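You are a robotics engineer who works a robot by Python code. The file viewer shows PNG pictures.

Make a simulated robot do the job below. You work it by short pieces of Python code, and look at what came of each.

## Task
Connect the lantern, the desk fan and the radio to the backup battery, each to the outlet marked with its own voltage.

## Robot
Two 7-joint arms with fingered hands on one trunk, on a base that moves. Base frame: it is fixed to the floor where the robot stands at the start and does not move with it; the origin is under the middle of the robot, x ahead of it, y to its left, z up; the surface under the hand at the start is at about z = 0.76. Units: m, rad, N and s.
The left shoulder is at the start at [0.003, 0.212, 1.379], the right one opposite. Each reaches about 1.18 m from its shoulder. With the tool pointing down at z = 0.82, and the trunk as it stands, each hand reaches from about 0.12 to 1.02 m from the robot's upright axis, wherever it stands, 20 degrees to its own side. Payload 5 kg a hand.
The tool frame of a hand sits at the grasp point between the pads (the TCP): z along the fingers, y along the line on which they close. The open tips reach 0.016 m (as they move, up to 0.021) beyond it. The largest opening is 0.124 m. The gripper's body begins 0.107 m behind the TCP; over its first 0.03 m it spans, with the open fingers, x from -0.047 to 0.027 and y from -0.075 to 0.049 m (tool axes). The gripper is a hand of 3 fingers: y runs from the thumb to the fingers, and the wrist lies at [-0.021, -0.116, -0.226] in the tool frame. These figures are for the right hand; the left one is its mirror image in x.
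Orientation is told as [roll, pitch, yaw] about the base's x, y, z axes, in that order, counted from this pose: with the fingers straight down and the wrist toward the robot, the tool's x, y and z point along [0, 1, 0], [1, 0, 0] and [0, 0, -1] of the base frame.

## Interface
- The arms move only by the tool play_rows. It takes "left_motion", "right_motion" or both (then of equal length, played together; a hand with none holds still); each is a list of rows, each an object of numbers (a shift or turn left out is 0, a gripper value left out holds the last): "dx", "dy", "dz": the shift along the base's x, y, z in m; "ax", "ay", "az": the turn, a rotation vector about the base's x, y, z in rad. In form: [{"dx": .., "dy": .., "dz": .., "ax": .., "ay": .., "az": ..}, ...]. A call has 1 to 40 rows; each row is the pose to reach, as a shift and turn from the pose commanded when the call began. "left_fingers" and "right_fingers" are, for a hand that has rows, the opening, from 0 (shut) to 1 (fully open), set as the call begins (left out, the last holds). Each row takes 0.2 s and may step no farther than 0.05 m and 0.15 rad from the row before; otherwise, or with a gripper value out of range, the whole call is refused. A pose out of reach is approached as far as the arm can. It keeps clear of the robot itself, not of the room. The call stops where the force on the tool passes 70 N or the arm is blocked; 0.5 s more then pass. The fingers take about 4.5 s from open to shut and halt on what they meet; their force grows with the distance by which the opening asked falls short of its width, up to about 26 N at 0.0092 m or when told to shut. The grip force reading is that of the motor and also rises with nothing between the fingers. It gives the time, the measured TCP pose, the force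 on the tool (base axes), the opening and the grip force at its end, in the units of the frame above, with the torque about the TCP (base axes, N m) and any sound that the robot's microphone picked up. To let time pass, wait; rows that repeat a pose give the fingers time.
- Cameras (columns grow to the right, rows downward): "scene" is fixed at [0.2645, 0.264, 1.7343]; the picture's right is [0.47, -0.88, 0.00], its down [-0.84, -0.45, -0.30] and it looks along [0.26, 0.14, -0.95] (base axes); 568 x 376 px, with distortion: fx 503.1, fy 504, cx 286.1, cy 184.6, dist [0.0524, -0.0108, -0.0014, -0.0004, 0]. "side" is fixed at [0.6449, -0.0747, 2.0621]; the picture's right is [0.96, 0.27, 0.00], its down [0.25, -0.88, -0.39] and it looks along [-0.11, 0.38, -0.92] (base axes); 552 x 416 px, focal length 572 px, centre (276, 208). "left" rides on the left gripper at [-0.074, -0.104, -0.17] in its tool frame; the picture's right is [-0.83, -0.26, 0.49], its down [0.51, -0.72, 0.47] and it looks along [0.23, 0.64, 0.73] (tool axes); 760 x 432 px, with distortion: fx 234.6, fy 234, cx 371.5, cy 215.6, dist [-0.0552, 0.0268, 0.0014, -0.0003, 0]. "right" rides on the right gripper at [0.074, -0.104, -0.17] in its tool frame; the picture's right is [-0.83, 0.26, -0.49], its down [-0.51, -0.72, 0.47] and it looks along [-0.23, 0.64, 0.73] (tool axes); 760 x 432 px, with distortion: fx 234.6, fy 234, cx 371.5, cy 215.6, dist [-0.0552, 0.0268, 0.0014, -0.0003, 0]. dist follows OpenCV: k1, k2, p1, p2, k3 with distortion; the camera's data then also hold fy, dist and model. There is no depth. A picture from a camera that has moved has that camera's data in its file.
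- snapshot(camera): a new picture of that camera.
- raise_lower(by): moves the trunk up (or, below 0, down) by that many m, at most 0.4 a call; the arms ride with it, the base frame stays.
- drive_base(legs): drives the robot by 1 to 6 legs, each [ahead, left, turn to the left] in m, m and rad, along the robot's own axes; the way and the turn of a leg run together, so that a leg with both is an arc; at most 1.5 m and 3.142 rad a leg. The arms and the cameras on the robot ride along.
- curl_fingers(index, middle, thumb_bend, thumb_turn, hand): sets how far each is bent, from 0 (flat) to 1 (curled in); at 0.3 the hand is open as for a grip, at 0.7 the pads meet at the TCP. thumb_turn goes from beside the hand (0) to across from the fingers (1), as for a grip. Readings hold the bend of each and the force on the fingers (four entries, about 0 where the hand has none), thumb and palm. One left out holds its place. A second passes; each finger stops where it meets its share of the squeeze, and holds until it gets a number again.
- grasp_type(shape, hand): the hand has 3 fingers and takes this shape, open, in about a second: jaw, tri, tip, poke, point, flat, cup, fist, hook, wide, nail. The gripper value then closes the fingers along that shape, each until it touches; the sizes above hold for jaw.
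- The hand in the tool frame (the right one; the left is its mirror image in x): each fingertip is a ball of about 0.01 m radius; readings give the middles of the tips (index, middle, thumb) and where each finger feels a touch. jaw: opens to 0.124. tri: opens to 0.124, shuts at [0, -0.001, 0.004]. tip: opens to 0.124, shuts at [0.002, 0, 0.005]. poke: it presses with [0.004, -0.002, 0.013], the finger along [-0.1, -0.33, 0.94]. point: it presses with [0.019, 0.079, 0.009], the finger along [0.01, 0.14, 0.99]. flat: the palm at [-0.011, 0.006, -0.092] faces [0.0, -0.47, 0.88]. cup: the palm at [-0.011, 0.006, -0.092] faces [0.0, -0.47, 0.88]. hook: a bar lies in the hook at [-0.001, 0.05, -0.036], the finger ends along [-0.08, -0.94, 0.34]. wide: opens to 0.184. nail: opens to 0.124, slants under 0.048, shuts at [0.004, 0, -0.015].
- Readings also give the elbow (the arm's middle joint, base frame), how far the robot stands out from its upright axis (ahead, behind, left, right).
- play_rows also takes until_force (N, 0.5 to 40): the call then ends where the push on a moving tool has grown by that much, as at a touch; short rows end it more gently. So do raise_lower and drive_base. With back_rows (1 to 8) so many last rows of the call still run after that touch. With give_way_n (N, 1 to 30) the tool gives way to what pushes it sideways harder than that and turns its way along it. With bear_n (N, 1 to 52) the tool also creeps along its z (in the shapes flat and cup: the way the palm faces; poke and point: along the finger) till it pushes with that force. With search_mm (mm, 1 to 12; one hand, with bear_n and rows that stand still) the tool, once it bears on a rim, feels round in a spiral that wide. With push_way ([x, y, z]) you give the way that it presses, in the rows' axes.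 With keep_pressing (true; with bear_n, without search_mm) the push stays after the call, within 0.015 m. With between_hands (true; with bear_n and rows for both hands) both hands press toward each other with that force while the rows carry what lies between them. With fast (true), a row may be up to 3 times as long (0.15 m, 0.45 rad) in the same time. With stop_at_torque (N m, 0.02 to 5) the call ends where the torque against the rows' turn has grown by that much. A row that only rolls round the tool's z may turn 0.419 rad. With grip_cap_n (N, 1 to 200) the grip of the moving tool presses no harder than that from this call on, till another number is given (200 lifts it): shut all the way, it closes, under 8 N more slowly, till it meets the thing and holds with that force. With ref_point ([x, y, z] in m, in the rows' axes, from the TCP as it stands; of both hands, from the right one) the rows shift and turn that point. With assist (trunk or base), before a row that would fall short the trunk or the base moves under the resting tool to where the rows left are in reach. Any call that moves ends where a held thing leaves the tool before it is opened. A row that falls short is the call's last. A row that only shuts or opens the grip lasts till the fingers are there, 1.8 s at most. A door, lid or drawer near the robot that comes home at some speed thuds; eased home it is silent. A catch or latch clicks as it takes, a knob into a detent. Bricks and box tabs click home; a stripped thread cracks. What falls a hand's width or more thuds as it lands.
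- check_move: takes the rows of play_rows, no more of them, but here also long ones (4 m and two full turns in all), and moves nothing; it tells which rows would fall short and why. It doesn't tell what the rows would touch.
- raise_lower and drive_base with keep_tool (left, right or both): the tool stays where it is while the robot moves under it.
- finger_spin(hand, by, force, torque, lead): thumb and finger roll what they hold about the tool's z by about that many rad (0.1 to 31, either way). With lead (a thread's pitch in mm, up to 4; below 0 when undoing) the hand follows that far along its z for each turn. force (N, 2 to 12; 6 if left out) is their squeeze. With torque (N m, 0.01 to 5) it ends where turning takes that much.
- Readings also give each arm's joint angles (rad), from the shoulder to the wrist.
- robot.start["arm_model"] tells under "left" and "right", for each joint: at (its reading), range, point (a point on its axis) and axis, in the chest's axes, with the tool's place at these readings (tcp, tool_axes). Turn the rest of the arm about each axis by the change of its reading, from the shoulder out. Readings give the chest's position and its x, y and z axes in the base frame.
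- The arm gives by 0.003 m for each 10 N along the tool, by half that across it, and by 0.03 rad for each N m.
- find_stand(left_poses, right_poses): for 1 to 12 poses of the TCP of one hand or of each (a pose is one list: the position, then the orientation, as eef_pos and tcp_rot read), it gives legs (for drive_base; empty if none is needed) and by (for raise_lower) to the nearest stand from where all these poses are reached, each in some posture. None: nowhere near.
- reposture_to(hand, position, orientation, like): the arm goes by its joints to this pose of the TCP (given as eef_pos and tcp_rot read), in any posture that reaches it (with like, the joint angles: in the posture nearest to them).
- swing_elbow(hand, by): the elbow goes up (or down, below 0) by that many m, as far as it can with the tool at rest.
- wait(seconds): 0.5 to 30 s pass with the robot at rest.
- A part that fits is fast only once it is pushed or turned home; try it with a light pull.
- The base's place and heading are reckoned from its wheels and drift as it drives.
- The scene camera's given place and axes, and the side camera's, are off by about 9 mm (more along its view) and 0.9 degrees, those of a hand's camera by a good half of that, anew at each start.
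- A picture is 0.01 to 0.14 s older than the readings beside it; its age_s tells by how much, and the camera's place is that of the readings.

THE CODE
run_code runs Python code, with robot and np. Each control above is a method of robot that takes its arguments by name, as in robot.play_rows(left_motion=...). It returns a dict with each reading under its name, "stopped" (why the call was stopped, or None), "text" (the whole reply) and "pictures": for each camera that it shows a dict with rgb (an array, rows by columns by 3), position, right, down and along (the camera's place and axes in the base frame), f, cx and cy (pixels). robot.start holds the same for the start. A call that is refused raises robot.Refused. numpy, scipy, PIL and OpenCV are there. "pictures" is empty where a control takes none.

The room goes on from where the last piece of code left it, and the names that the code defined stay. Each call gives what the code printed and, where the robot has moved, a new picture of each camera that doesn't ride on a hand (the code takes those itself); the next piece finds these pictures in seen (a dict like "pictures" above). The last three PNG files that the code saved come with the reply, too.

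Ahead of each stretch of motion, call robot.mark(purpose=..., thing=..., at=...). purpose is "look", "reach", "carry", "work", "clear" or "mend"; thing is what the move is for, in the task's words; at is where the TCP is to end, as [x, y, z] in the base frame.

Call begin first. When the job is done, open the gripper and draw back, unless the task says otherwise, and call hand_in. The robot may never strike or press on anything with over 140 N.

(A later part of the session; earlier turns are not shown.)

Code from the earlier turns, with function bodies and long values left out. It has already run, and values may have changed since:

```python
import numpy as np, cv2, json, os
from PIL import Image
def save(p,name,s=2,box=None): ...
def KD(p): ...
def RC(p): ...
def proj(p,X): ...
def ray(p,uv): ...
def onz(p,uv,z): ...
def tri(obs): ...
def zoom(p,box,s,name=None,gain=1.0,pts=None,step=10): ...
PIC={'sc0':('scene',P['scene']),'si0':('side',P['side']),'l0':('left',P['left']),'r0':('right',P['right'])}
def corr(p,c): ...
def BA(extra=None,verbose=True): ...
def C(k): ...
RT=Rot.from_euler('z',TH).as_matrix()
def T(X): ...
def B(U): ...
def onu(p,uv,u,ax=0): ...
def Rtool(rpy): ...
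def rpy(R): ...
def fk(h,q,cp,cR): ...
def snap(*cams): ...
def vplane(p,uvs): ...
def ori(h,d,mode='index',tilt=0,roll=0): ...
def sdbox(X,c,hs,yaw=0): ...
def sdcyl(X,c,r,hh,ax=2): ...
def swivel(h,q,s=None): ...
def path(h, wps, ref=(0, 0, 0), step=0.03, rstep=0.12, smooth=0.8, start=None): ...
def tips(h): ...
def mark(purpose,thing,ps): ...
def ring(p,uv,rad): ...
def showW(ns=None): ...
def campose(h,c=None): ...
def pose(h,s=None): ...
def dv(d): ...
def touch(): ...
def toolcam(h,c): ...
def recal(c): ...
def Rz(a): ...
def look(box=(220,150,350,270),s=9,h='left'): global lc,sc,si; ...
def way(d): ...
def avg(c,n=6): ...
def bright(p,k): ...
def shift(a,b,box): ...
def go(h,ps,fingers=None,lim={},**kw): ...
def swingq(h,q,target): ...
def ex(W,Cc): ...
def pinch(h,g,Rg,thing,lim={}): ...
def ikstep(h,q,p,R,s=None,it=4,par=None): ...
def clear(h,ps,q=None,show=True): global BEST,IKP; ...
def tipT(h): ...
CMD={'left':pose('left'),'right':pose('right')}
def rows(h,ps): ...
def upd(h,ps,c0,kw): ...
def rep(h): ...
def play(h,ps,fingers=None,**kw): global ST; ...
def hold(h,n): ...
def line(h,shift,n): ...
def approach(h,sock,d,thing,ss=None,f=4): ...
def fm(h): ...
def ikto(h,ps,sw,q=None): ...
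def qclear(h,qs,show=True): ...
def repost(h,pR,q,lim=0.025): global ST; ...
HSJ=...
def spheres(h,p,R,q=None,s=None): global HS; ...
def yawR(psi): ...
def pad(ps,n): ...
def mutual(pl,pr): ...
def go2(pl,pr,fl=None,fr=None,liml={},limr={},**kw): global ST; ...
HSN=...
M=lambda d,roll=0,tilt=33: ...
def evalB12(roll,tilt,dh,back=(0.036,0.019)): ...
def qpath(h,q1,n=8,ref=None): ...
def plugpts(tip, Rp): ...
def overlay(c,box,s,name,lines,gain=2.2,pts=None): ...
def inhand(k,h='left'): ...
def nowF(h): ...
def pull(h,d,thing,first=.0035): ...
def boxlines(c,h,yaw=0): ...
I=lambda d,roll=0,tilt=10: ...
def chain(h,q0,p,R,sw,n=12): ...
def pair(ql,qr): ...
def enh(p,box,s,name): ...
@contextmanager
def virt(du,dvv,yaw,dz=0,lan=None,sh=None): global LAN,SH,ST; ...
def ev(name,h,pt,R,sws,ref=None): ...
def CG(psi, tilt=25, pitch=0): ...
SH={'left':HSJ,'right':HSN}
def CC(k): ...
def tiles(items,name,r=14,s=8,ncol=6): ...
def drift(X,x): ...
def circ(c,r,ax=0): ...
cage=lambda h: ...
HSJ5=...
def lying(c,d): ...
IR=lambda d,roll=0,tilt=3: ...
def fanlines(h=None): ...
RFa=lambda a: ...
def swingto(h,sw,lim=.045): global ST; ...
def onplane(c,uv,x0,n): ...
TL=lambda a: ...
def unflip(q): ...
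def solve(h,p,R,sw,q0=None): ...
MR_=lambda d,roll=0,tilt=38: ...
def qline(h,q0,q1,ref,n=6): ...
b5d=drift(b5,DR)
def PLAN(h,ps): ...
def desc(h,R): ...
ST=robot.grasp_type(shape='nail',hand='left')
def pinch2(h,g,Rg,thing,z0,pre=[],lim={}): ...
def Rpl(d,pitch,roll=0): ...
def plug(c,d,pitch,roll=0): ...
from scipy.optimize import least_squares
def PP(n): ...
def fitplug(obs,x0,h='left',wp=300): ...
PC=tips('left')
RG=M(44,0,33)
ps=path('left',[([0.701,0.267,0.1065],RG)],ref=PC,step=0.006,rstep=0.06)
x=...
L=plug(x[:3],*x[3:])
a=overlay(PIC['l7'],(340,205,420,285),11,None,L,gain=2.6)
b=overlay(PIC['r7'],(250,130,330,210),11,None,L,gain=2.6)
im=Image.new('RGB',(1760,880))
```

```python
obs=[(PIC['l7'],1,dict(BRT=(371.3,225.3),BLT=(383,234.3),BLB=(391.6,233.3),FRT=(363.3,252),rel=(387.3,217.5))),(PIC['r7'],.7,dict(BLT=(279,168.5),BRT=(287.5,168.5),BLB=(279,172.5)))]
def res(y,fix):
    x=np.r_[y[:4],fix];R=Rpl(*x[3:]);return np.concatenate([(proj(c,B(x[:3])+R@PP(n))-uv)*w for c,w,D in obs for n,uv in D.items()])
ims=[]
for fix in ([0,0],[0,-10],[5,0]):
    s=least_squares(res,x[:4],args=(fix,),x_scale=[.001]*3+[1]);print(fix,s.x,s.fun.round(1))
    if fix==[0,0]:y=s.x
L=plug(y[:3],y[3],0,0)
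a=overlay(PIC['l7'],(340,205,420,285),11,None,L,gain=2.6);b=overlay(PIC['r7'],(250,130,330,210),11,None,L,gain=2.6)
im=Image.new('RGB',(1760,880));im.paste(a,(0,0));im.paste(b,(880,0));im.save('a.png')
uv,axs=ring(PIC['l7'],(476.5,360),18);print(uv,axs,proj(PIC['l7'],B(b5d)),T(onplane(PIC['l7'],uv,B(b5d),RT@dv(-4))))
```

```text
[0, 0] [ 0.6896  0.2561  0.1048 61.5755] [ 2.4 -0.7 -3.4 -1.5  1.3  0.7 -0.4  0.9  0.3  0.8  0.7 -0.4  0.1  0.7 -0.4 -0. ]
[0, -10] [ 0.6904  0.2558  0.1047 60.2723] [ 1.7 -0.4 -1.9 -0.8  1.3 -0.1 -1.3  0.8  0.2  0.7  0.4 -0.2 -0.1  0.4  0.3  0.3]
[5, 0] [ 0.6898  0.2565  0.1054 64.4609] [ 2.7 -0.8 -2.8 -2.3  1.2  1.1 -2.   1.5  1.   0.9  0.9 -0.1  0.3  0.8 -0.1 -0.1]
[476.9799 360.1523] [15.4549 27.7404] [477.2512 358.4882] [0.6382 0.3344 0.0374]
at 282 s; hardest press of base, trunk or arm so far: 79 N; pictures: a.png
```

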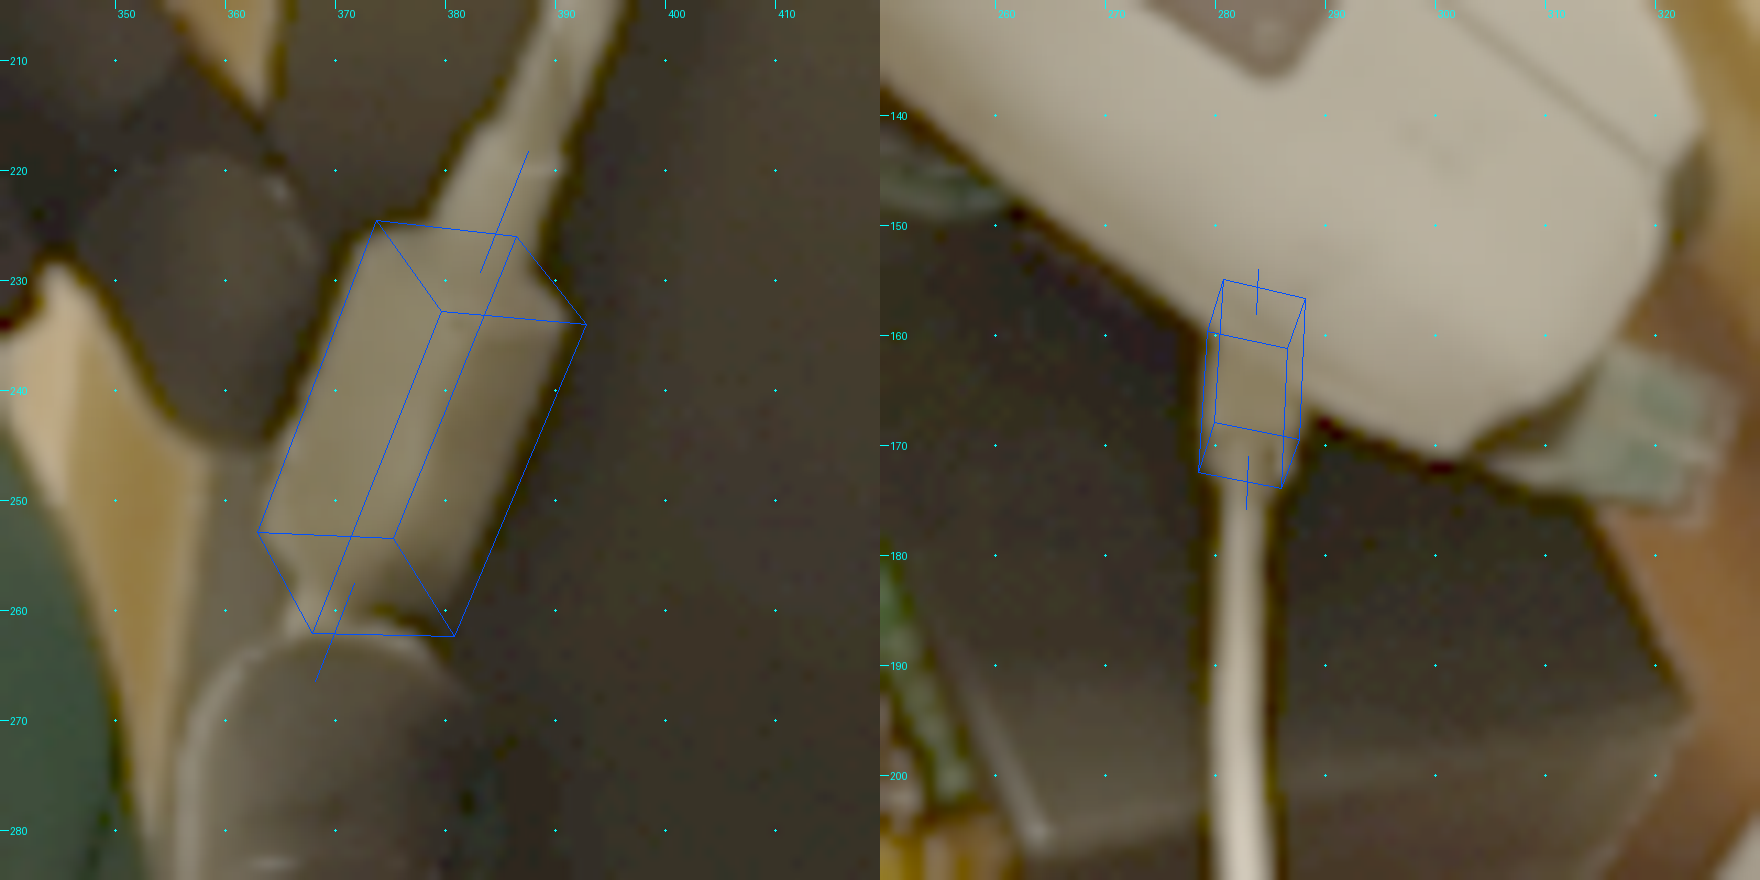

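```python
PC=tips('left');RG=M(54,1.5,31)
ps=path('left',[([0.6955,0.2625,0.1095],M(49,1,32)),([0.689,0.2525,0.1085],RG)],ref=PC,step=0.004,rstep=0.05)
mark('mend',"desk fan's plug",ps);go('left',ps,lim=dict(bat=-0.002));touch()
PIC['l8']=avg('left',10);PIC['r8']=avg('right',10)
a=overlay(PIC['l8'],(330,215,410,295),11,None,L,gain=2.6);b=overlay(PIC['r8'],(250,130,330,210),11,None,L,gain=2.6)
im=Image.new('RGB',(1760,880));im.paste(a,(0,0));im.paste(b,(880,0));im.save('a.png');print(ST['left_fingertips'])
```

```text
6 rows {'bat': (0.003, 'itip', 5), 'lan': (0.03, 'cam', 5), 'fan': (0.05, 'ipip', 5), 'plug9': (0.059, 'tip', 5)} q [-0.07  0.2   0.04  2.19  0.12 -1.16 -0.64] sw 16 [0.1269 0.3193 0.1479] j6min -1.16
6 rows {'bat': (0.003, 'itip', 5), 'lan': (0.03, 'cam', 5), 'fan': (0.05, 'ipip', 5), 'plug9': (0.059, 'tip', 5)} q [-0.07  0.24  0.02  2.19  0.12 -1.16 -0.59] sw 18 [0.1285 0.3368 0.152 ] j6min -1.16
left t 283.2 stop  | mid [0.6849 0.2554 0.1085] F [0.3 0.5 1.7] open 0.0207 [1.7, 0.0, 0.0, 0.0, 0.1, 0.1]
  q [-0.079, 0.225, 0.03, 2.196, 0.119, -1.159, -0.611] sw 17 [0.125  0.3292 0.1501]
   ['hardest press of base, trunk or arm so far: 79 N']
  err [-0.0018  0.0006  0.0004] [ 0.0052 -0.0022  0.0012]
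['left_touch: [[-0.0105, 0.015, -0.0037], -, -]']
[[-0.0054, 0.0197, -0.0135], [0.0134, -0.0039, -0.057], [-0.0027, -0.0209, -0.0179]]
at 283 s; hardest press of base, trunk or arm so far: 79 N; pictures: scene, side, a.png
```

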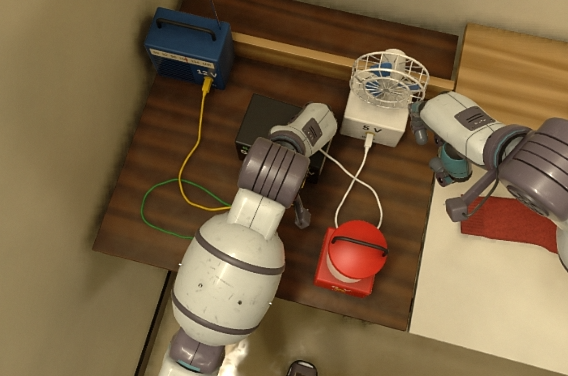

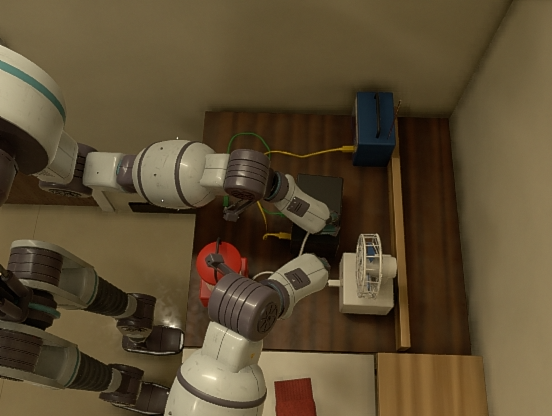

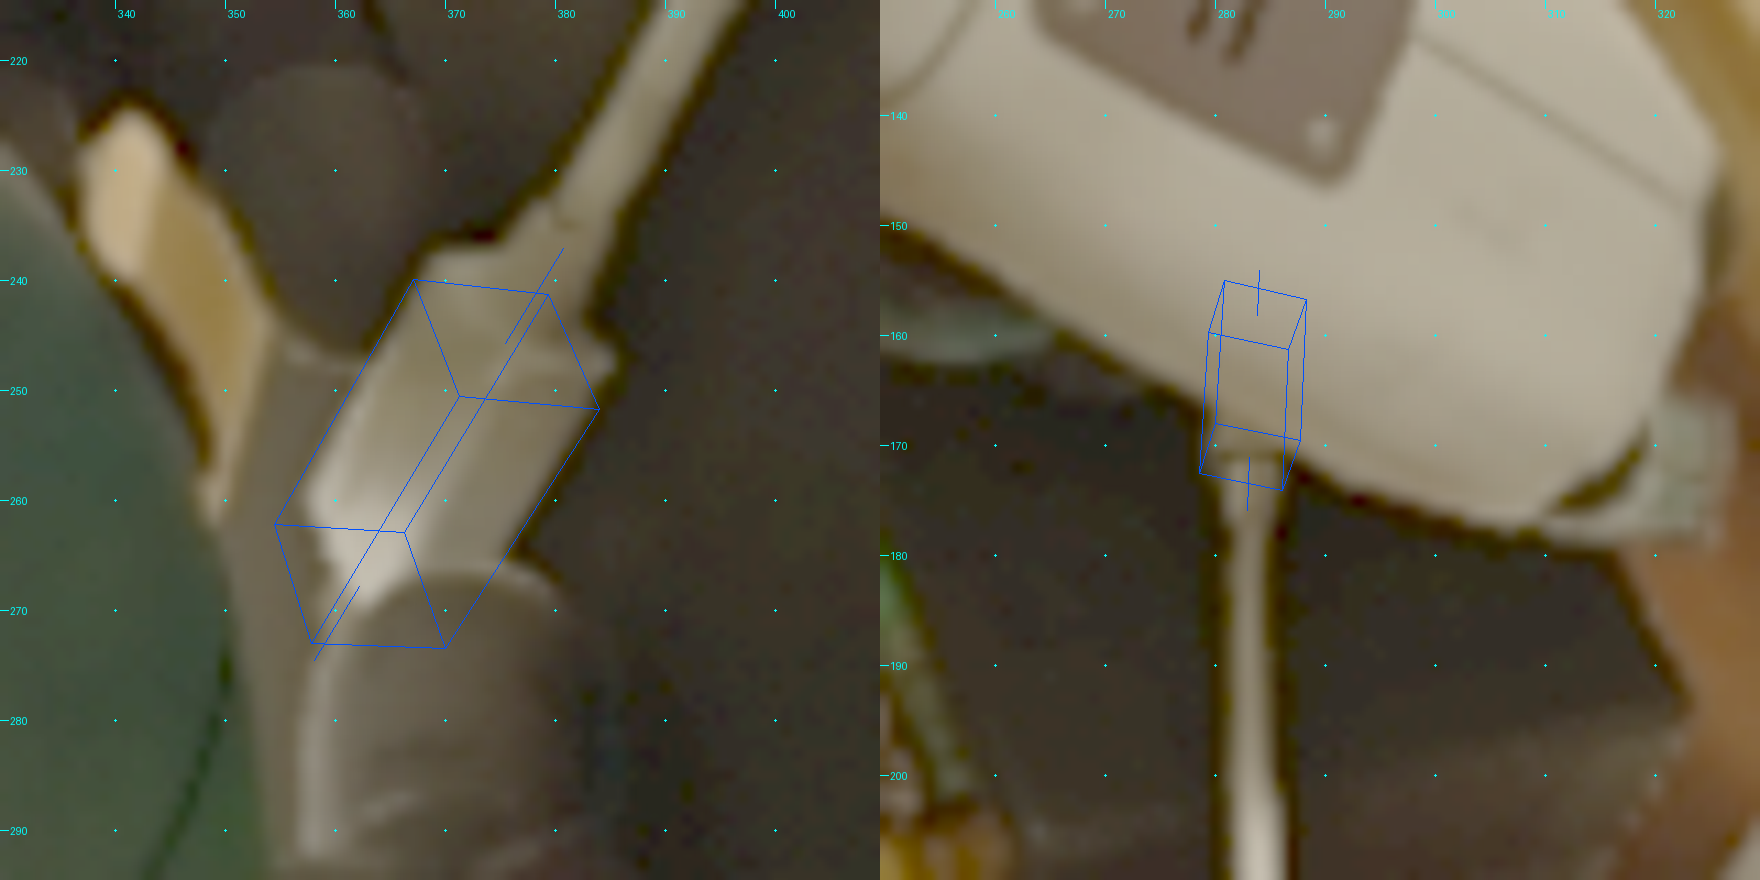

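```python
obs=[(PIC['l8'],1,dict(BRT=(368,236.7),BLT=(374,247.5),BLB=(386,247.3),FRT=(357,259),rel=(383,233.5))),(PIC['r8'],.7,dict(BLB=(279,175),BRB=(286.5,176.3)))]
for fix in ([0,0],[0,-10]):
    s=least_squares(res,y,args=(fix,),x_scale=[.001]*3+[1]);print(fix,s.x,s.fun.round(1))
    p,R=pose('left');f=np.array(ST['left_fingertips'])
    for n,v in (('index',f[0]),('thumb',f[2]),('closed',np.array([-0.0042,0.0015,-0.0155]))):print('  ',n,(T(p+R@v)-s.x[:3])@Rz(s.x[3]))
```

```text
[0, 0] [ 0.6892  0.2529  0.1038 62.2028] [ 1.2 -0.2 -0.5 -0.7  0.2  0.8 -0.5  0.3 -0.1 -0.1  0.1 -0.3  0.1 -0.2]
   index [-0.0027 -0.0153  0.0027]
   thumb [0.0031 0.025  0.0068]
   closed [-0.0002  0.0028  0.0045]
[0, -10] [ 0.6886  0.2523  0.1046 60.2976] [ 0.4  0.1  0.8  0.3  0.5 -0.2 -1.6  0.1 -0.1 -0.2  0.3 -0.   0.4 -0.4]
   index [-0.0014 -0.0155  0.0019]
   thumb [0.0031 0.0249 0.006 ]
   closed [0.0006 0.0026 0.0038]
at 283 s; hardest press of base, trunk or arm so far: 79 N; pictures: none, as the robot has not moved
```

```python
ps=line('left',-0.0045*dv(61)-0.0022*dv(151)+[0,0,-0.0004],2);mark('mend',"desk fan's plug",ps);play('left',ps);touch()
play('left',hold('left',2),0.0,grip_cap_n=8,bear_n=3.5,push_way=[0,0,-1]);touch()
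PIC['l9']=avg('left',10)
zoom(PIC['l9'],(330,215,410,295),11,'a.png',gain=2.6);print(ST['left_fingertips'])
```

```text
left t 283.9 stop  | mid [0.6854 0.2487 0.1095] F [0.7 0.7 2.2] open 0.0207 [2.4, 0.0, 0.0, 0.0, 0.3, 0.0]
  q [-0.077, 0.218, 0.021, 2.196, 0.108, -1.161, -0.607] sw 17 [0.1254 0.3252 0.1493]
   ['hardest press of base, trunk or arm so far: 79 N']
  err [-0.0011 -0.0006  0.001 ] [ 0.0035 -0.0021  0.0004]
['left_touch: [[-0.0103, 0.0144, -0.0055], -, -]']
left t 285.4 stop  | mid [0.6839 0.2491 0.1084] F [0.1 0.2 2.8] open 0.0101 [7.1, 0.1, 0.0, 0.1, 3.4, 0.0]
  q [-0.077, 0.218, 0.021, 2.196, 0.108, -1.161, -0.607] sw 17 [0.1254 0.3252 0.1494]
   ['hardest press of base, trunk or arm so far: 79 N']
  err [-0.0012 -0.0008  0.0007] [ 0.0033 -0.0023  0.0004]
['left_touch: [[-0.0093, 0.0059, -0.0108], -, [-0.002, -0.0081, -0.0149]]']
[[-0.0065, 0.0124, -0.0156], [0.013, -0.004, -0.0667], [-0.0029, -0.0161, -0.0164]]
at 285 s; hardest press of base, trunk or arm so far: 79 N; pictures: scene, side, a.png
```

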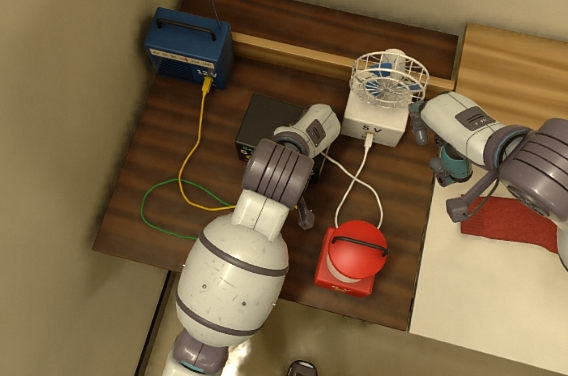

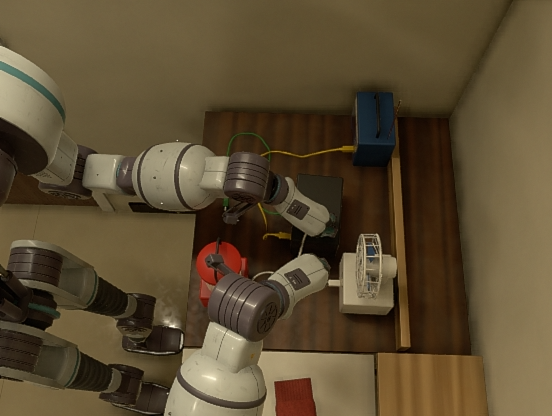

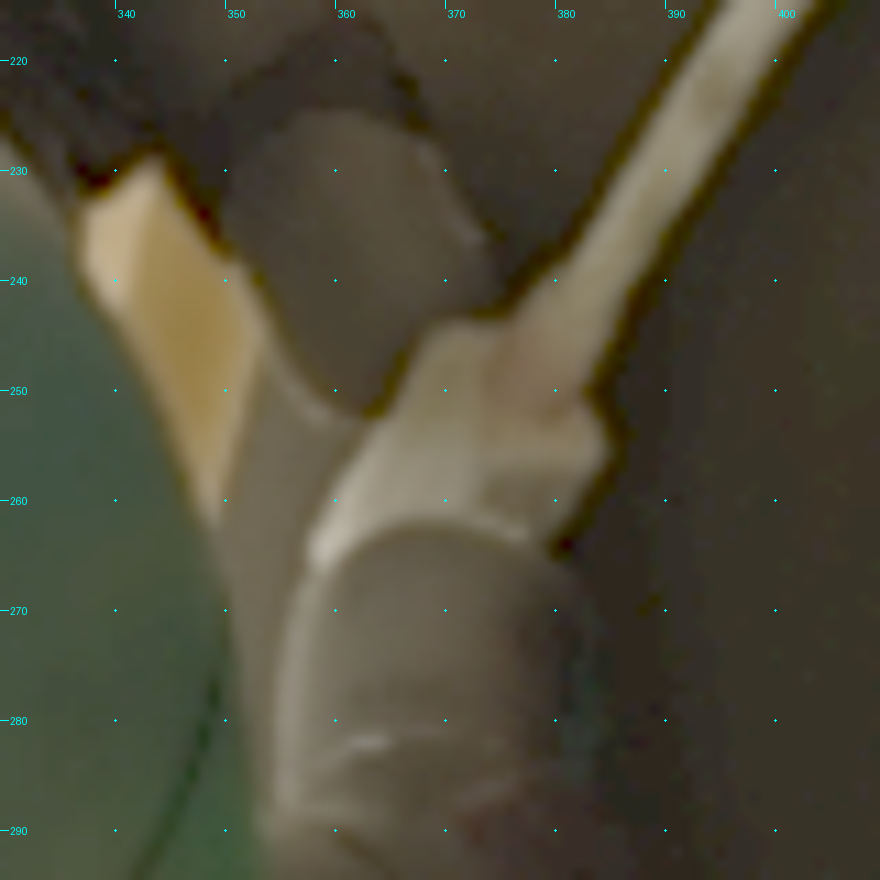

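```python
x,tp,Rr=fitplug([(PIC['l9'],1,dict(BRT=(368.5,243.5),BLT=(372.5,255.3),BLB=(385.3,255.8),FRT=(357.3,264),rel=(383.3,241)))],[0.688,0.252,0.104,60,0,0])
PC=tips('left');p,R=pose('left');m=T(p+R@PC)
ps=path('left',[(m+[0,0.001,0.005],M(53,1.5,31)),(m+[0.003,0.012,0.008],M(42,1.5,31))],ref=PC,step=0.004,rstep=0.06)
mark('carry',"desk fan's plug",ps);go('left',ps,lim=dict(bat=-0.002));touch()
PIC['l10']=avg('left',10);PIC['r10']=avg('right',10)
a=zoom(PIC['l10'],(330,215,410,295),11,None,gain=2.6);b=zoom(PIC['r10'],(250,120,330,200),11,None,gain=2.6)
im=Image.new('RGB',(1760,880));im.paste(a,(0,0));im.paste(b,(880,0));im.save('a.png');print(ST['left_fingertips'])
```

```text
plug [ 0.685   0.2506  0.1049 57.2193 -3.5062  1.0753] rms 0.37
 pinch in plug axes [-0.002   0.0002  0.0033]  axis in tool [ 0.8212 -0.0573  0.5677] rel tilt 34.6
6 rows {'bat': (0.005, 'itip', 0), 'lan': (0.026, 'cam', 0), 'fan': (0.048, 'ipip', 0), 'plug9': (0.061, 'tip', 0)} q [-0.08  0.37  0.03  2.18  0.38 -1.12 -0.74] sw 28 [0.1345 0.3936 0.17  ] j6min -1.16
6 rows {'bat': (0.005, 'itip', 0), 'lan': (0.026, 'cam', 0), 'fan': (0.048, 'ipip', 0), 'plug9': (0.061, 'tip', 0)} q [-0.08  0.41  0.01  2.18  0.38 -1.1  -0.7 ] sw 30 [0.1366 0.4095 0.1765] j6min -1.16
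left t 287.1 stop  | mid [0.688  0.2618 0.1177] F [-0.2 -0.1  0. ] open 0.0094 [3.2, 0.0, 0.1, 0.0, 3.1, 0.0]
  q [-0.082, 0.377, 0.033, 2.183, 0.384, -1.117, -0.735] sw 28 [0.1338 0.3981 0.1716]
   ['hardest press of base, trunk or arm so far: 79 N']
  err [0.0001 0.0009 0.0011] [ 0.0012 -0.0023 -0.0026]
['left_touch: [[-0.0057, 0.0059, -0.0148], -, [-0.0033, -0.0062, -0.0153]]']
[[-0.0053, 0.0141, -0.0154], [0.013, -0.004, -0.0667], [-0.0029, -0.0161, -0.0164]]
at 287 s; hardest press of base, trunk or arm so far: 79 N; pictures: scene, side, a.png
```

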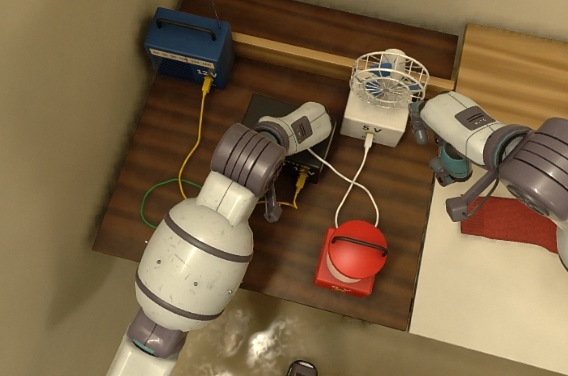

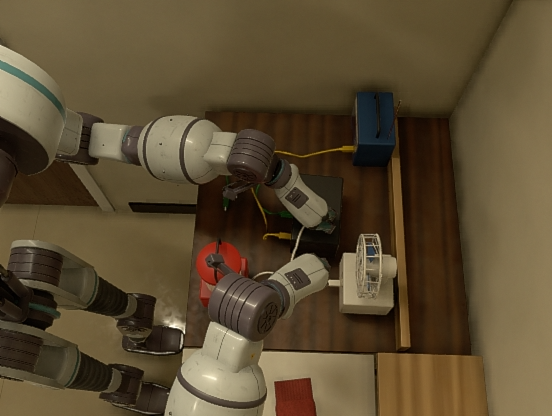

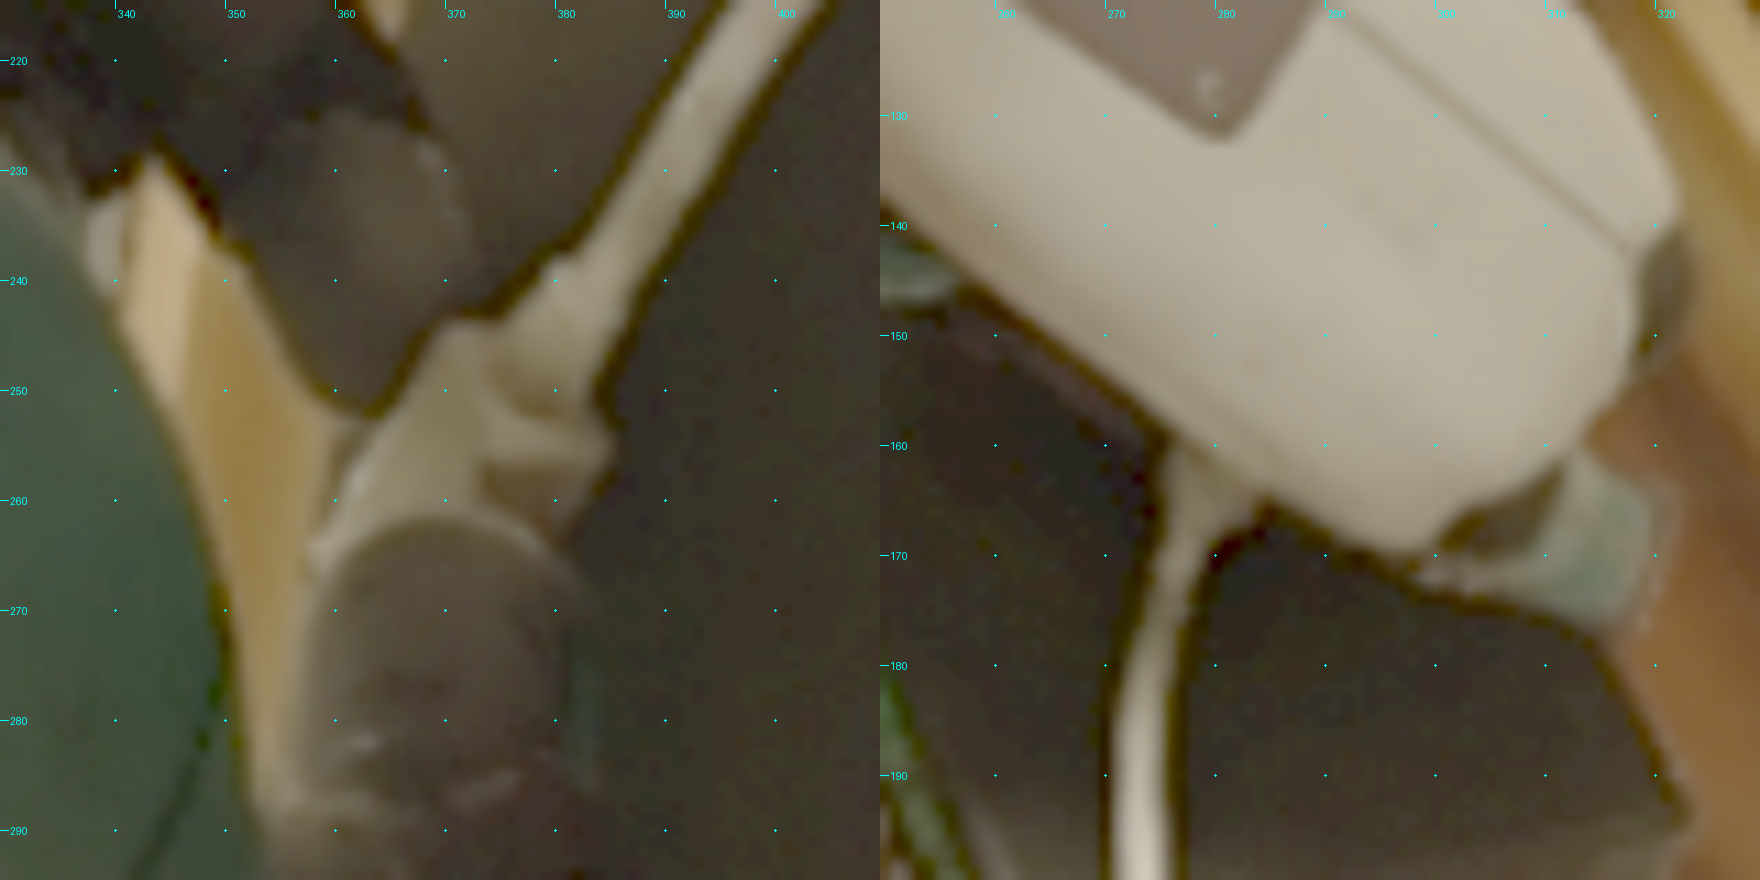

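```python
TIP=tp.copy();RPL=Rr.copy();print(TIP)
B5=np.array([0.6382,0.3340,0.0380])
def RI(d,pitch=0,roll=0):return Rpl(d,pitch,roll)@RPL.T
print(desc('left',RI(-4)),desc('left',RI(-4,0,-5)))
pl=path('left',[([0.675,0.305,0.122],RI(20)),([0.612,0.333,0.115],RI(2)),([0.606,0.3365,0.055],RI(-4)),(B5-.018*dv(-4),RI(-4))],ref=TIP,step=0.012,rstep=0.06)
q0=np.array(ST['left_joint angles'])
for sw in (5,-5,-10):
    q=swingq('left',q0,sw);print('sw',sw);qclear('left',[q]);clear('left',pl,q)
qR0=np.array(ST['right_joint angles']);SH['right']=HSJ5
qe=solve('left',B(B5+.0095*dv(-4))-RI(-4)@TIP,RI(-4),15)
for psi in (15,30,45,55):
  for pt in ([0.695,0.225,0.113],):
    ev('R hold %d'%psi,'right',pt,yawR(psi),[60,75],ref=np.zeros(3));print(pair(qe,chain('right',qR0,B(pt),yawR(psi),70)))
SH['right']=HSN
```

```text
[ 0.0144 -0.0032  0.0012]
idx d 174 el -35  y_z 2 idx d 178 el -35  y_z 7
sw 5
{'bat': (0.011, 'itip', 0), 'lan': (0.075, 'cam', 0), 'fan': (0.057, 'ipip', 0), 'plug9': (0.069, 'tip', 0)} [-0.04  0.04  0.23  2.18  0.36 -1.25 -1.1 ] sw 5 [0.1361 0.2466 0.1369]
22 rows {'wall': (0.059, 'fore0.3', 18), 'table': (0.031, 'itip', 21), 'bat': (0.013, 'itip', 0), 'fan': (0.06, 'ipip', 0), 'plug9': (0.01, 'idip', 21)} q [-0.24  0.43  0.33  1.95  1.31 -1.31 -2.  ] sw 41 [0.0719 0.4351 0.1986] j6min -1.32
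22 rows {'wall': (0.045, 'fore0.2', 17), 'table': (0.031, 'itip', 21), 'bat': (0.013, 'itip', 0), 'fan': (0.06, 'ipip', 0), 'plug9': (0.01, 'idip', 21)} q [-0.26  0.48  0.29  1.95  1.34 -1.25 -1.98] sw 45 [0.0702 0.4575 0.2115] j6min -1.25
sw -5
{'bat': (0.011, 'itip', 0), 'lan': (0.051, 'fore0.3', 0), 'fan': (0.057, 'ipip', 0), 'plug9': (0.069, 'tip', 0)} [ 0.   -0.1   0.32  2.18  0.34 -1.31 -1.26] sw -5 [0.1494 0.1808 0.1366]
22 rows {'wall': (0.069, 'wrist', 19), 'table': (0.031, 'itip', 21), 'bat': (0.013, 'itip', 0), 'lan': (0.057, 'fore0.3', 0), 'fan': (0.06, 'ipip', 0), 'plug9': (0.01, 'idip', 21)} q [-0.17  0.28  0.43  1.95  1.22 -1.47 -2.05] sw 29 [0.0846 0.3712 0.1683] j6min -1.50
22 rows {'wall': (0.06, 'fore0.3', 19), 'table': (0.031, 'itip', 21), 'bat': (0.013, 'itip', 0), 'lan': (0.06, 'fore0.3', 0), 'fan': (0.06, 'ipip', 0), 'plug9': (0.01, 'idip', 21)} q [-0.23  0.42  0.33  1.95  1.31 -1.31 -2.  ] sw 40 [0.0722 0.4329 0.1974] j6min -1.32
sw -10
{'bat': (0.011, 'itip', 0), 'lan': (0.037, 'fore0.3', 0), 'fan': (0.057, 'ipip', 0), 'plug9': (0.069, 'tip', 0)} [ 0.03 -0.17  0.37  2.18  0.32 -1.33 -1.34] sw -10 [0.1586 0.149  0.1398]
22 rows {'wall': (0.069, 'wrist', 19), 'table': (0.031, 'itip', 21), 'bat': (0.013, 'itip', 0), 'lan': (0.043, 'fore0.3', 0), 'fan': (0.06, 'ipip', 0), 'plug9': (0.01, 'idip', 21)} q [-0.14  0.21  0.48  1.95  1.17 -1.55 -2.08] sw 24 [0.0946 0.3402 0.1571] j6min -1.58
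22 rows {'wall': (0.066, 'fore0.3', 18), 'table': (0.031, 'itip', 21), 'bat': (0.013, 'itip', 0), 'lan': (0.046, 'fore0.3', 0), 'fan': (0.06, 'ipip', 0), 'plug9': (0.01, 'idip', 21)} q [-0.22  0.39  0.35  1.95  1.29 -1.34 -2.01] sw 38 [0.0739 0.4201 0.1906] j6min -1.36
R hold 15 60 [ 1.    0.13 -1.46  1.73  0.3  -1.43  1.2 ] e0.000 {'bat': (0.003, 'mtip'), 'lan': (0.058, 'fore0.5'), 'fan': (0.031, 'mpip')}
R hold 15 75 [ 1.2   0.13 -1.67  1.73  0.43 -1.35  1.4 ] e0.000 {'bat': (0.003, 'mtip'), 'fan': (0.031, 'mpip')}
(0.069, 'mpip', 'ttip')
R hold 30 60 [ 1.    0.17 -1.43  1.74  0.39 -1.27  0.93] e0.000 {'bat': (0.002, 'mtip'), 'fan': (0.042, 'mmcp')}
R hold 30 75 [ 1.2   0.18 -1.65  1.74  0.49 -1.18  1.13] e0.000 {'bat': (0.002, 'mtip'), 'fan': (0.042, 'mmcp')}
(0.08, 'mpip', 'ttip')
R hold 45 60 [ 1.    0.2  -1.4   1.72  0.54 -1.13  0.63] e0.000 {'bat': (0.002, 'mtip'), 'fan': (0.05, 'mmcp')}
R hold 45 75 [ 1.19  0.21 -1.62  1.72  0.61 -1.01  0.82] e0.000 {'bat': (0.002, 'mtip'), 'fan': (0.05, 'mmcp')}
(0.08, 'mpip', 'itip')
R hold 55 60 [ 1.    0.21 -1.38  1.7   0.67 -1.06  0.4 ] e0.000 {'bat': (0.002, 'mtip'), 'fan': (0.054, 'palm')}
R hold 55 75 [ 1.19  0.23 -1.6   1.7   0.74 -0.93  0.58] e0.000 {'bat': (0.002, 'mtip'), 'fan': (0.054, 'palm')}
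(0.072, 'mpip', 'itip')
at 287 s; hardest press of base, trunk or arm so far: 79 N; pictures: none, as the robot has not moved
```

```python
robot.mark(purpose='carry',thing="desk fan's plug",at=[float(x) for x in pl[-1][0]])
ST=robot.grasp_type(shape='jaw',hand='right');rep('right');SH['right']=HSJ
swingto('left',-7);touch()
pl=path('left',[([0.675,0.305,0.122],RI(20)),([0.612,0.333,0.115],RI(2)),([0.606,0.3365,0.055],RI(-4)),(B5-.018*dv(-4),RI(-4))],ref=TIP,step=0.012,rstep=0.06)
CMD['right']=pose('right')
pr=path('right',[([0.67,0.16,0.21],yawR(38)),([0.695,0.25,0.15],yawR(40)),([0.695,0.258,0.124],yawR(40))],step=0.022,rstep=0.09)
pr=[pose('right')]*(len(pl)-len(pr))+pr
print(len(pl),len(pr));clear('left',pl);clear('right',pr);mutual(pl,pr)
```

```text
right t 288.0 stop  | mid [0.638  0.0425 0.2465] F [-0.1 -0.7 -1.1] open 0.1103 [0.0, 0.1, 0.0, 0.0, 0.0, 0.0]
  q [0.792, 0.469, -0.977, 2.232, 0.56, -1.531, 0.579] sw 49 [ 0.412  -0.4175  0.2841]
   ['hardest press of base, trunk or arm so far: 79 N']
{'bat': (0.011, 'itip', 3), 'lan': (0.046, 'fore0.3', 3), 'fan': (0.05, 'ipip', 1), 'plug9': (0.069, 'tip', 3)} [ 0.01 -0.13  0.34  2.18  0.33 -1.32 -1.28] sw -6 [0.1526 0.1691 0.1375]
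by -0.033866301866194104
left t 289.2 stop  | mid [0.6872 0.2612 0.1173] F [-0.5 -0.7 -0.5] open 0.0088 [3.1, 0.0, 0.0, 0.0, 3.2, 0.0]
  q [-0.049, 0.101, 0.197, 2.185, 0.375, -1.227, -1.037] sw 10 [0.1326 0.2741 0.1396]
   ['hardest press of base, trunk or arm so far: 79 N']
  err [-0.0007  0.0001  0.0005]
['left_touch: [[-0.0059, 0.006, -0.0147], -, [-0.0032, -0.0067, -0.0145]]']
22 22
22 rows {'wall': (0.045, 'fore0.2', 19), 'table': (0.031, 'itip', 21), 'bat': (0.013, 'itip', 0), 'fan': (0.06, 'ipip', 0), 'plug9': (0.01, 'idip', 21)} q [-0.26  0.5   0.29  1.95  1.35 -1.23 -1.98] sw 46 [0.07   0.4616 0.2152] j6min -1.24
22 rows {'wall': (0.04, 'fore0.2', 17), 'table': (0.031, 'itip', 21), 'bat': (0.013, 'itip', 0), 'fan': (0.06, 'ipip', 0), 'plug9': (0.01, 'idip', 21)} q [-0.26  0.51  0.28  1.95  1.36 -1.22 -1.98] sw 47 [0.0699 0.4653 0.2175] j6min -1.22
22 rows {'bat': (0.014, 'itip', 21), 'lan': (0.04, 'fore0.3', 21), 'fan': (0.029, 'mtip', 14), 'other': (-0.042, 'tb', 21)} q [ 0.81  0.07 -1.19  1.69  0.37 -1.29  0.53] sw 42 [ 0.4533 -0.2319  0.2535] j6min -1.53
22 rows {'bat': (0.014, 'itip', 21), 'lan': (0.033, 'fore0.3', 21), 'fan': (0.029, 'mtip', 14), 'other': (-0.041, 'tb', 21)} q [ 0.78  0.05 -1.15  1.69  0.35 -1.3   0.49] sw 39 [ 0.4422 -0.2245  0.2437] j6min -1.53
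mutual (0.082, 'mpip', 'ttip', 21)
at 290 s; hardest press of base, trunk or arm so far: 79 N; pictures: scene, side
```

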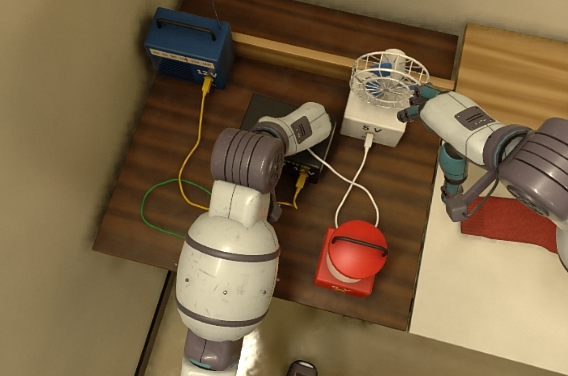

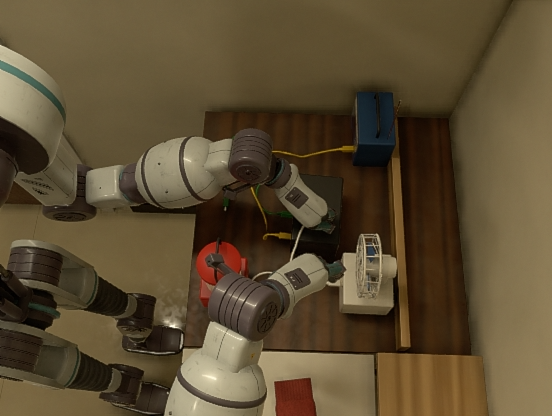

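```python
swingto('right',66)
pr=path('right',[([0.67,0.16,0.21],yawR(38)),([0.695,0.25,0.15],yawR(40)),([0.695,0.258,0.126],yawR(40))],step=0.022,rstep=0.09)
pr=[pose('right')]*(len(pl)-len(pr))+pr
go2(pl,pr,fl=0.0,fr=0.3,limr=dict(lan=.03),grip_cap_n=11);touch()
PIC['l11']=avg('left',10);PIC['r11']=avg('right',10)
zoom(PIC['l11'],(310,205,430,325),8,'a.png',gain=2.4,pts=proj(PIC['l11'],B(B5)))
zoom(PIC['r11'],(0,0,760,432),2,'b.png',gain=1.8,step=50)
```

```text
{'fan': (0.058, 'mtip', 0)} [ 1.06  0.58 -1.26  2.23  0.64 -1.38  0.81] sw 66 [ 0.4629 -0.4681  0.3772]
by 0.0939045546320405
right t 292.8 stop  | mid [0.6372 0.0417 0.2472] F [ 0.6 -0.2 -0.3] open 0.1147 [0.0, 0.0, 0.1, 0.1, 0.0, 0.0]
  q [1.026, 0.571, -1.225, 2.234, 0.637, -1.396, 0.78] sw 64 [ 0.457  -0.4627  0.3662]
   ['hardest press of base, trunk or arm so far: 79 N']
  err [-0.0004  0.0011 -0.0003]
22 rows {'wall': (0.044, 'fore0.2', 18), 'table': (0.031, 'itip', 21), 'bat': (0.013, 'itip', 0), 'fan': (0.06, 'ipip', 0), 'plug9': (0.01, 'idip', 21)} q [-0.26  0.5   0.28  1.94  1.35 -1.23 -1.98] sw 46 [0.07   0.4627 0.2155] j6min -1.24
22 rows {'wall': (0.039, 'fore0.2', 16), 'table': (0.031, 'itip', 21), 'bat': (0.013, 'itip', 0), 'fan': (0.06, 'ipip', 0), 'plug9': (0.01, 'idip', 21)} q [-0.26  0.51  0.28  1.94  1.36 -1.22 -1.98] sw 47 [0.0699 0.4666 0.2179] j6min -1.22
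22 rows {'bat': (0.016, 'itip', 21), 'fan': (0.029, 'mtip', 14), 'other': (-0.04, 'tb', 21)} q [ 0.99  0.12 -1.39  1.69  0.48 -1.21  0.72] sw 57 [ 0.5057 -0.259   0.3124] j6min -1.40
22 rows {'bat': (0.016, 'itip', 21), 'lan': (0.056, 'fore0.3', 21), 'fan': (0.029, 'mtip', 14), 'other': (-0.04, 'tb', 21)} q [ 0.88  0.09 -1.27  1.69  0.42 -1.26  0.61] sw 48 [ 0.4748 -0.2445  0.2763] j6min -1.41
mutual (0.083, 'mpip', 'ttip', 21)
left t 298.0 stop  | mid [0.5956 0.3371 0.038 ] F [ 0.8 -0.3 -1.3] open 0.0084 [4.3, 0.1, 0.0, 0.0, 4.2, 0.1]
  q [-0.29, 0.569, 0.241, 1.944, 1.4, -1.145, -1.97] sw 52 [0.0675 0.4903 0.2346]
   ['hardest press of base, trunk or arm so far: 79 N']
  err [ 0.0012  0.001  -0.0022] [-0.0009 -0.0061  0.003 ]
right t 298.0 stop  | mid [0.6931 0.2626 0.1205] F [0.5 0.5 0.5] open 0.0367 [0.0, 0.0, 0.0, 0.1, 0.1, 0.1]
  q [0.99, 0.119, -1.384, 1.686, 0.471, -1.21, 0.724] sw 57 [ 0.5057 -0.2576  0.3124]
   ['hardest press of base, trunk or arm so far: 79 N']
  err [ 0.0008  0.0015 -0.0007] [ 0.0002 -0.0012 -0.0039]
['left_touch: [[-0.0076, 0.0067, -0.014], -, [-0.0047, -0.0072, -0.0144]]']
at 298 s; hardest press of base, trunk or arm so far: 79 N; pictures: scene, side, a.png, b.png
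```

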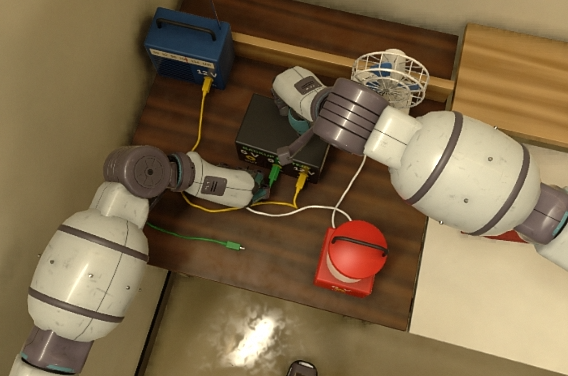

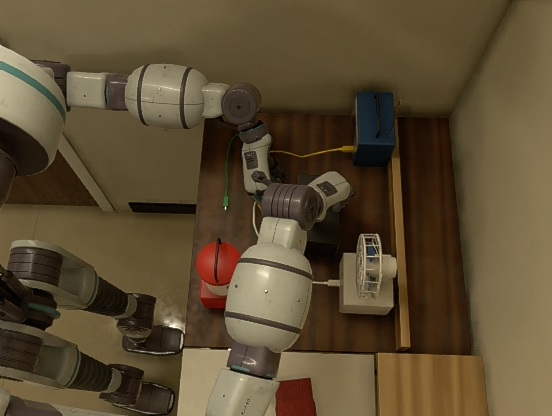

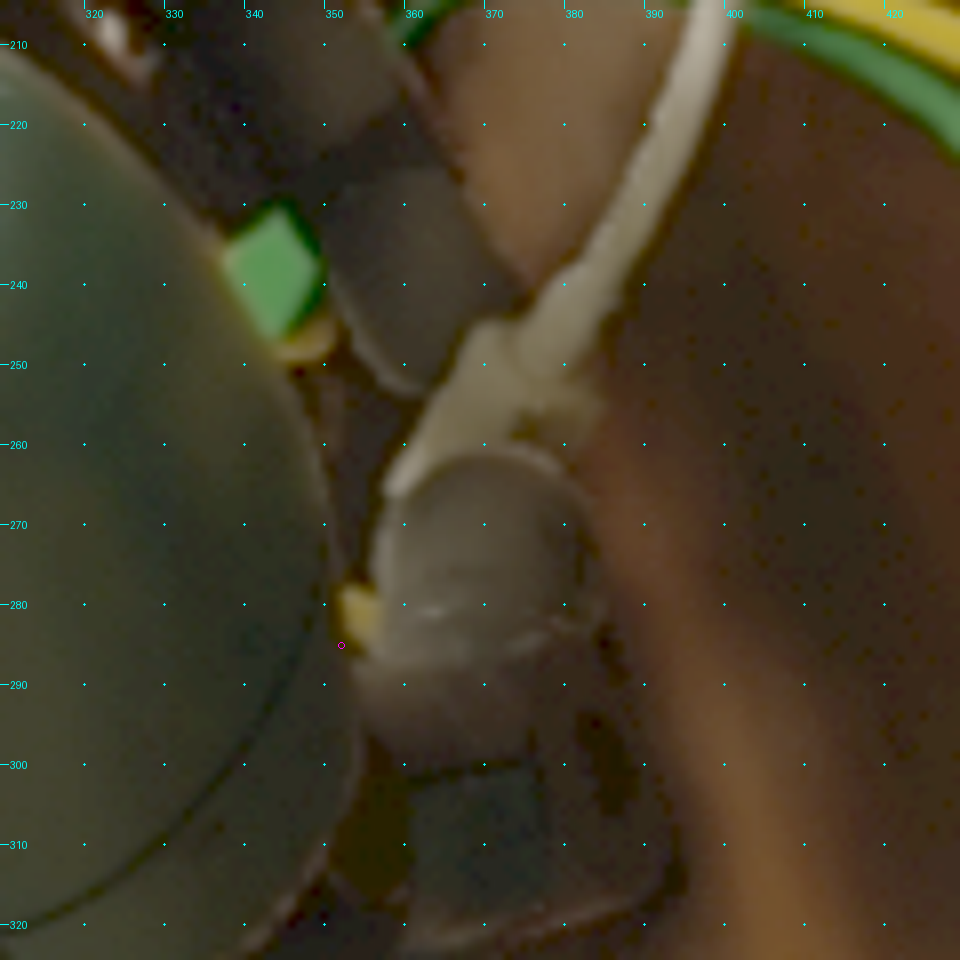

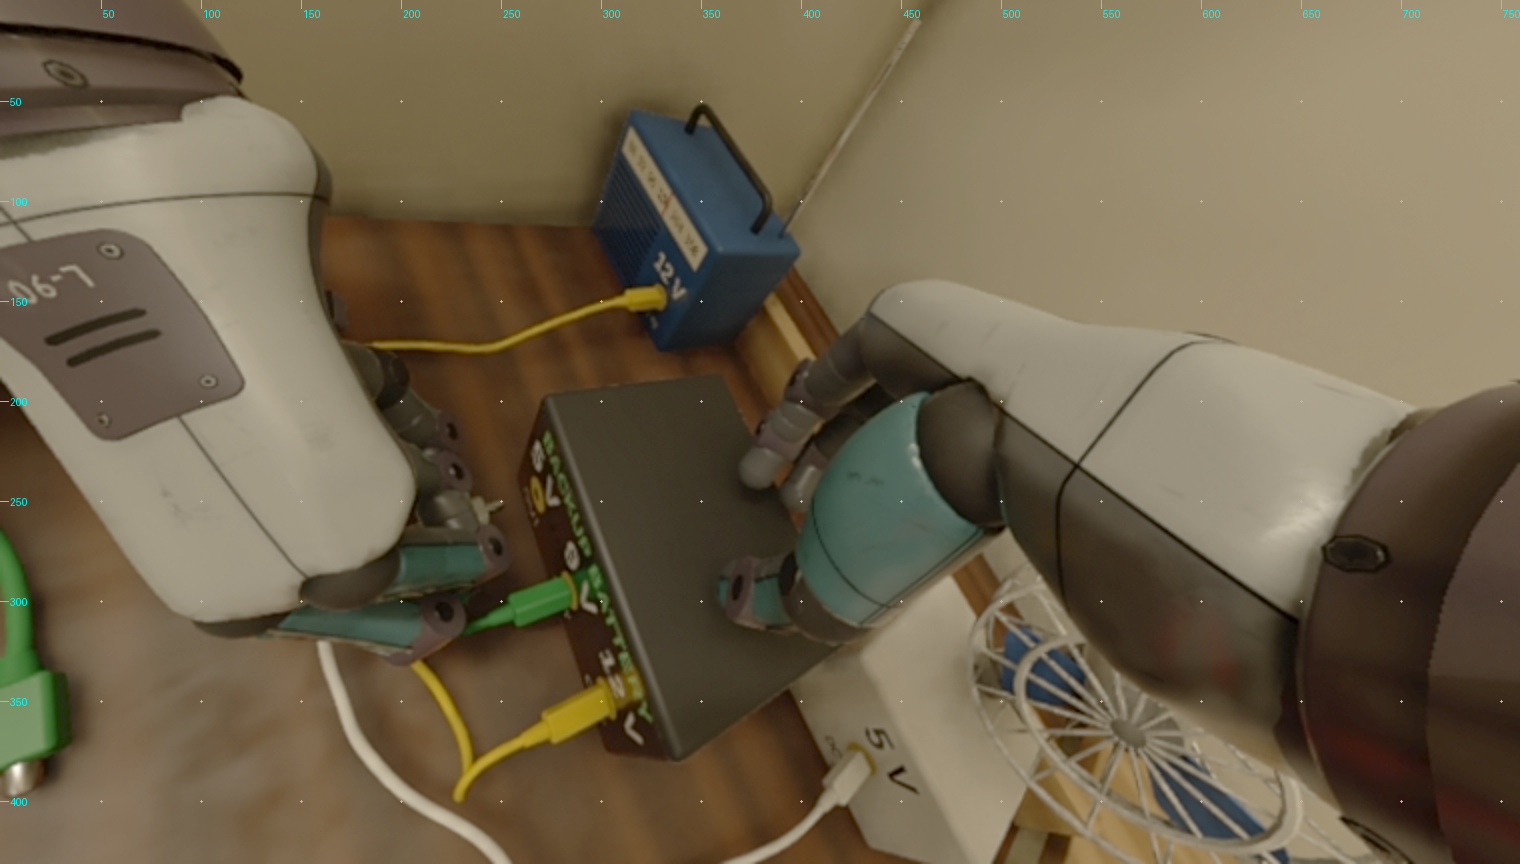

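```python
p,R=pose('left');L=plugpts(p+R@TIP,R@RPL)
a=overlay(PIC['l11'],(335,225,405,295),12,None,L,gain=2.8);b=overlay(PIC['r11'],(215,215,285,285),12,None,L,gain=2.4,pts=proj(PIC['r11'],B(B5)))
im=Image.new('RGB',(1680,840));im.paste(a,(0,0));im.paste(b,(840,0));im.save('a.png')
qclear('left',[np.array(ST['left_joint angles'])]);clear('left',line('left',.028*dv(-4),8));print(ST['left_fingertips'],ST['left_finger_force'])
PIC['c11']=avg('scene');zoom(PIC['c11'],(200,120,400,260),6,'b.png',gain=1.8)
```

```text
{'wall': (0.029, 'fore0.2', 0), 'table': (0.03, 'itip', 0), 'bat': (0.029, 'mpip', 0), 'plug9': (0.011, 'idip', 0)} [-0.29  0.57  0.24  1.94  1.4  -1.14 -1.97] sw 52 [0.0675 0.4903 0.2346]
8 rows {'wall': (0.029, 'fore0.2', 0), 'table': (0.031, 'itip', 0), 'bat': (-0.001, 'mpip', 7), 'plug9': (0.005, 'idip', 3)} q [-0.21  0.58  0.2   1.9   1.39 -1.16 -1.95] sw 50 [0.0984 0.4913 0.2282] j6min -1.16
8 rows {'wall': (0.03, 'fore0.2', 0), 'table': (0.031, 'itip', 0), 'bat': (-0.001, 'mpip', 7), 'plug9': (0.005, 'idip', 3)} q [-0.21  0.57  0.21  1.9   1.38 -1.17 -1.95] sw 49 [0.0982 0.4868 0.2251] j6min -1.17
[[-0.0063, 0.0138, -0.0142], [0.0133, -0.0034, -0.0693], [-0.0046, -0.0151, -0.0164]] 4.8
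at 298 s; hardest press of base, trunk or arm so far: 79 N; pictures: a.png, b.png
```

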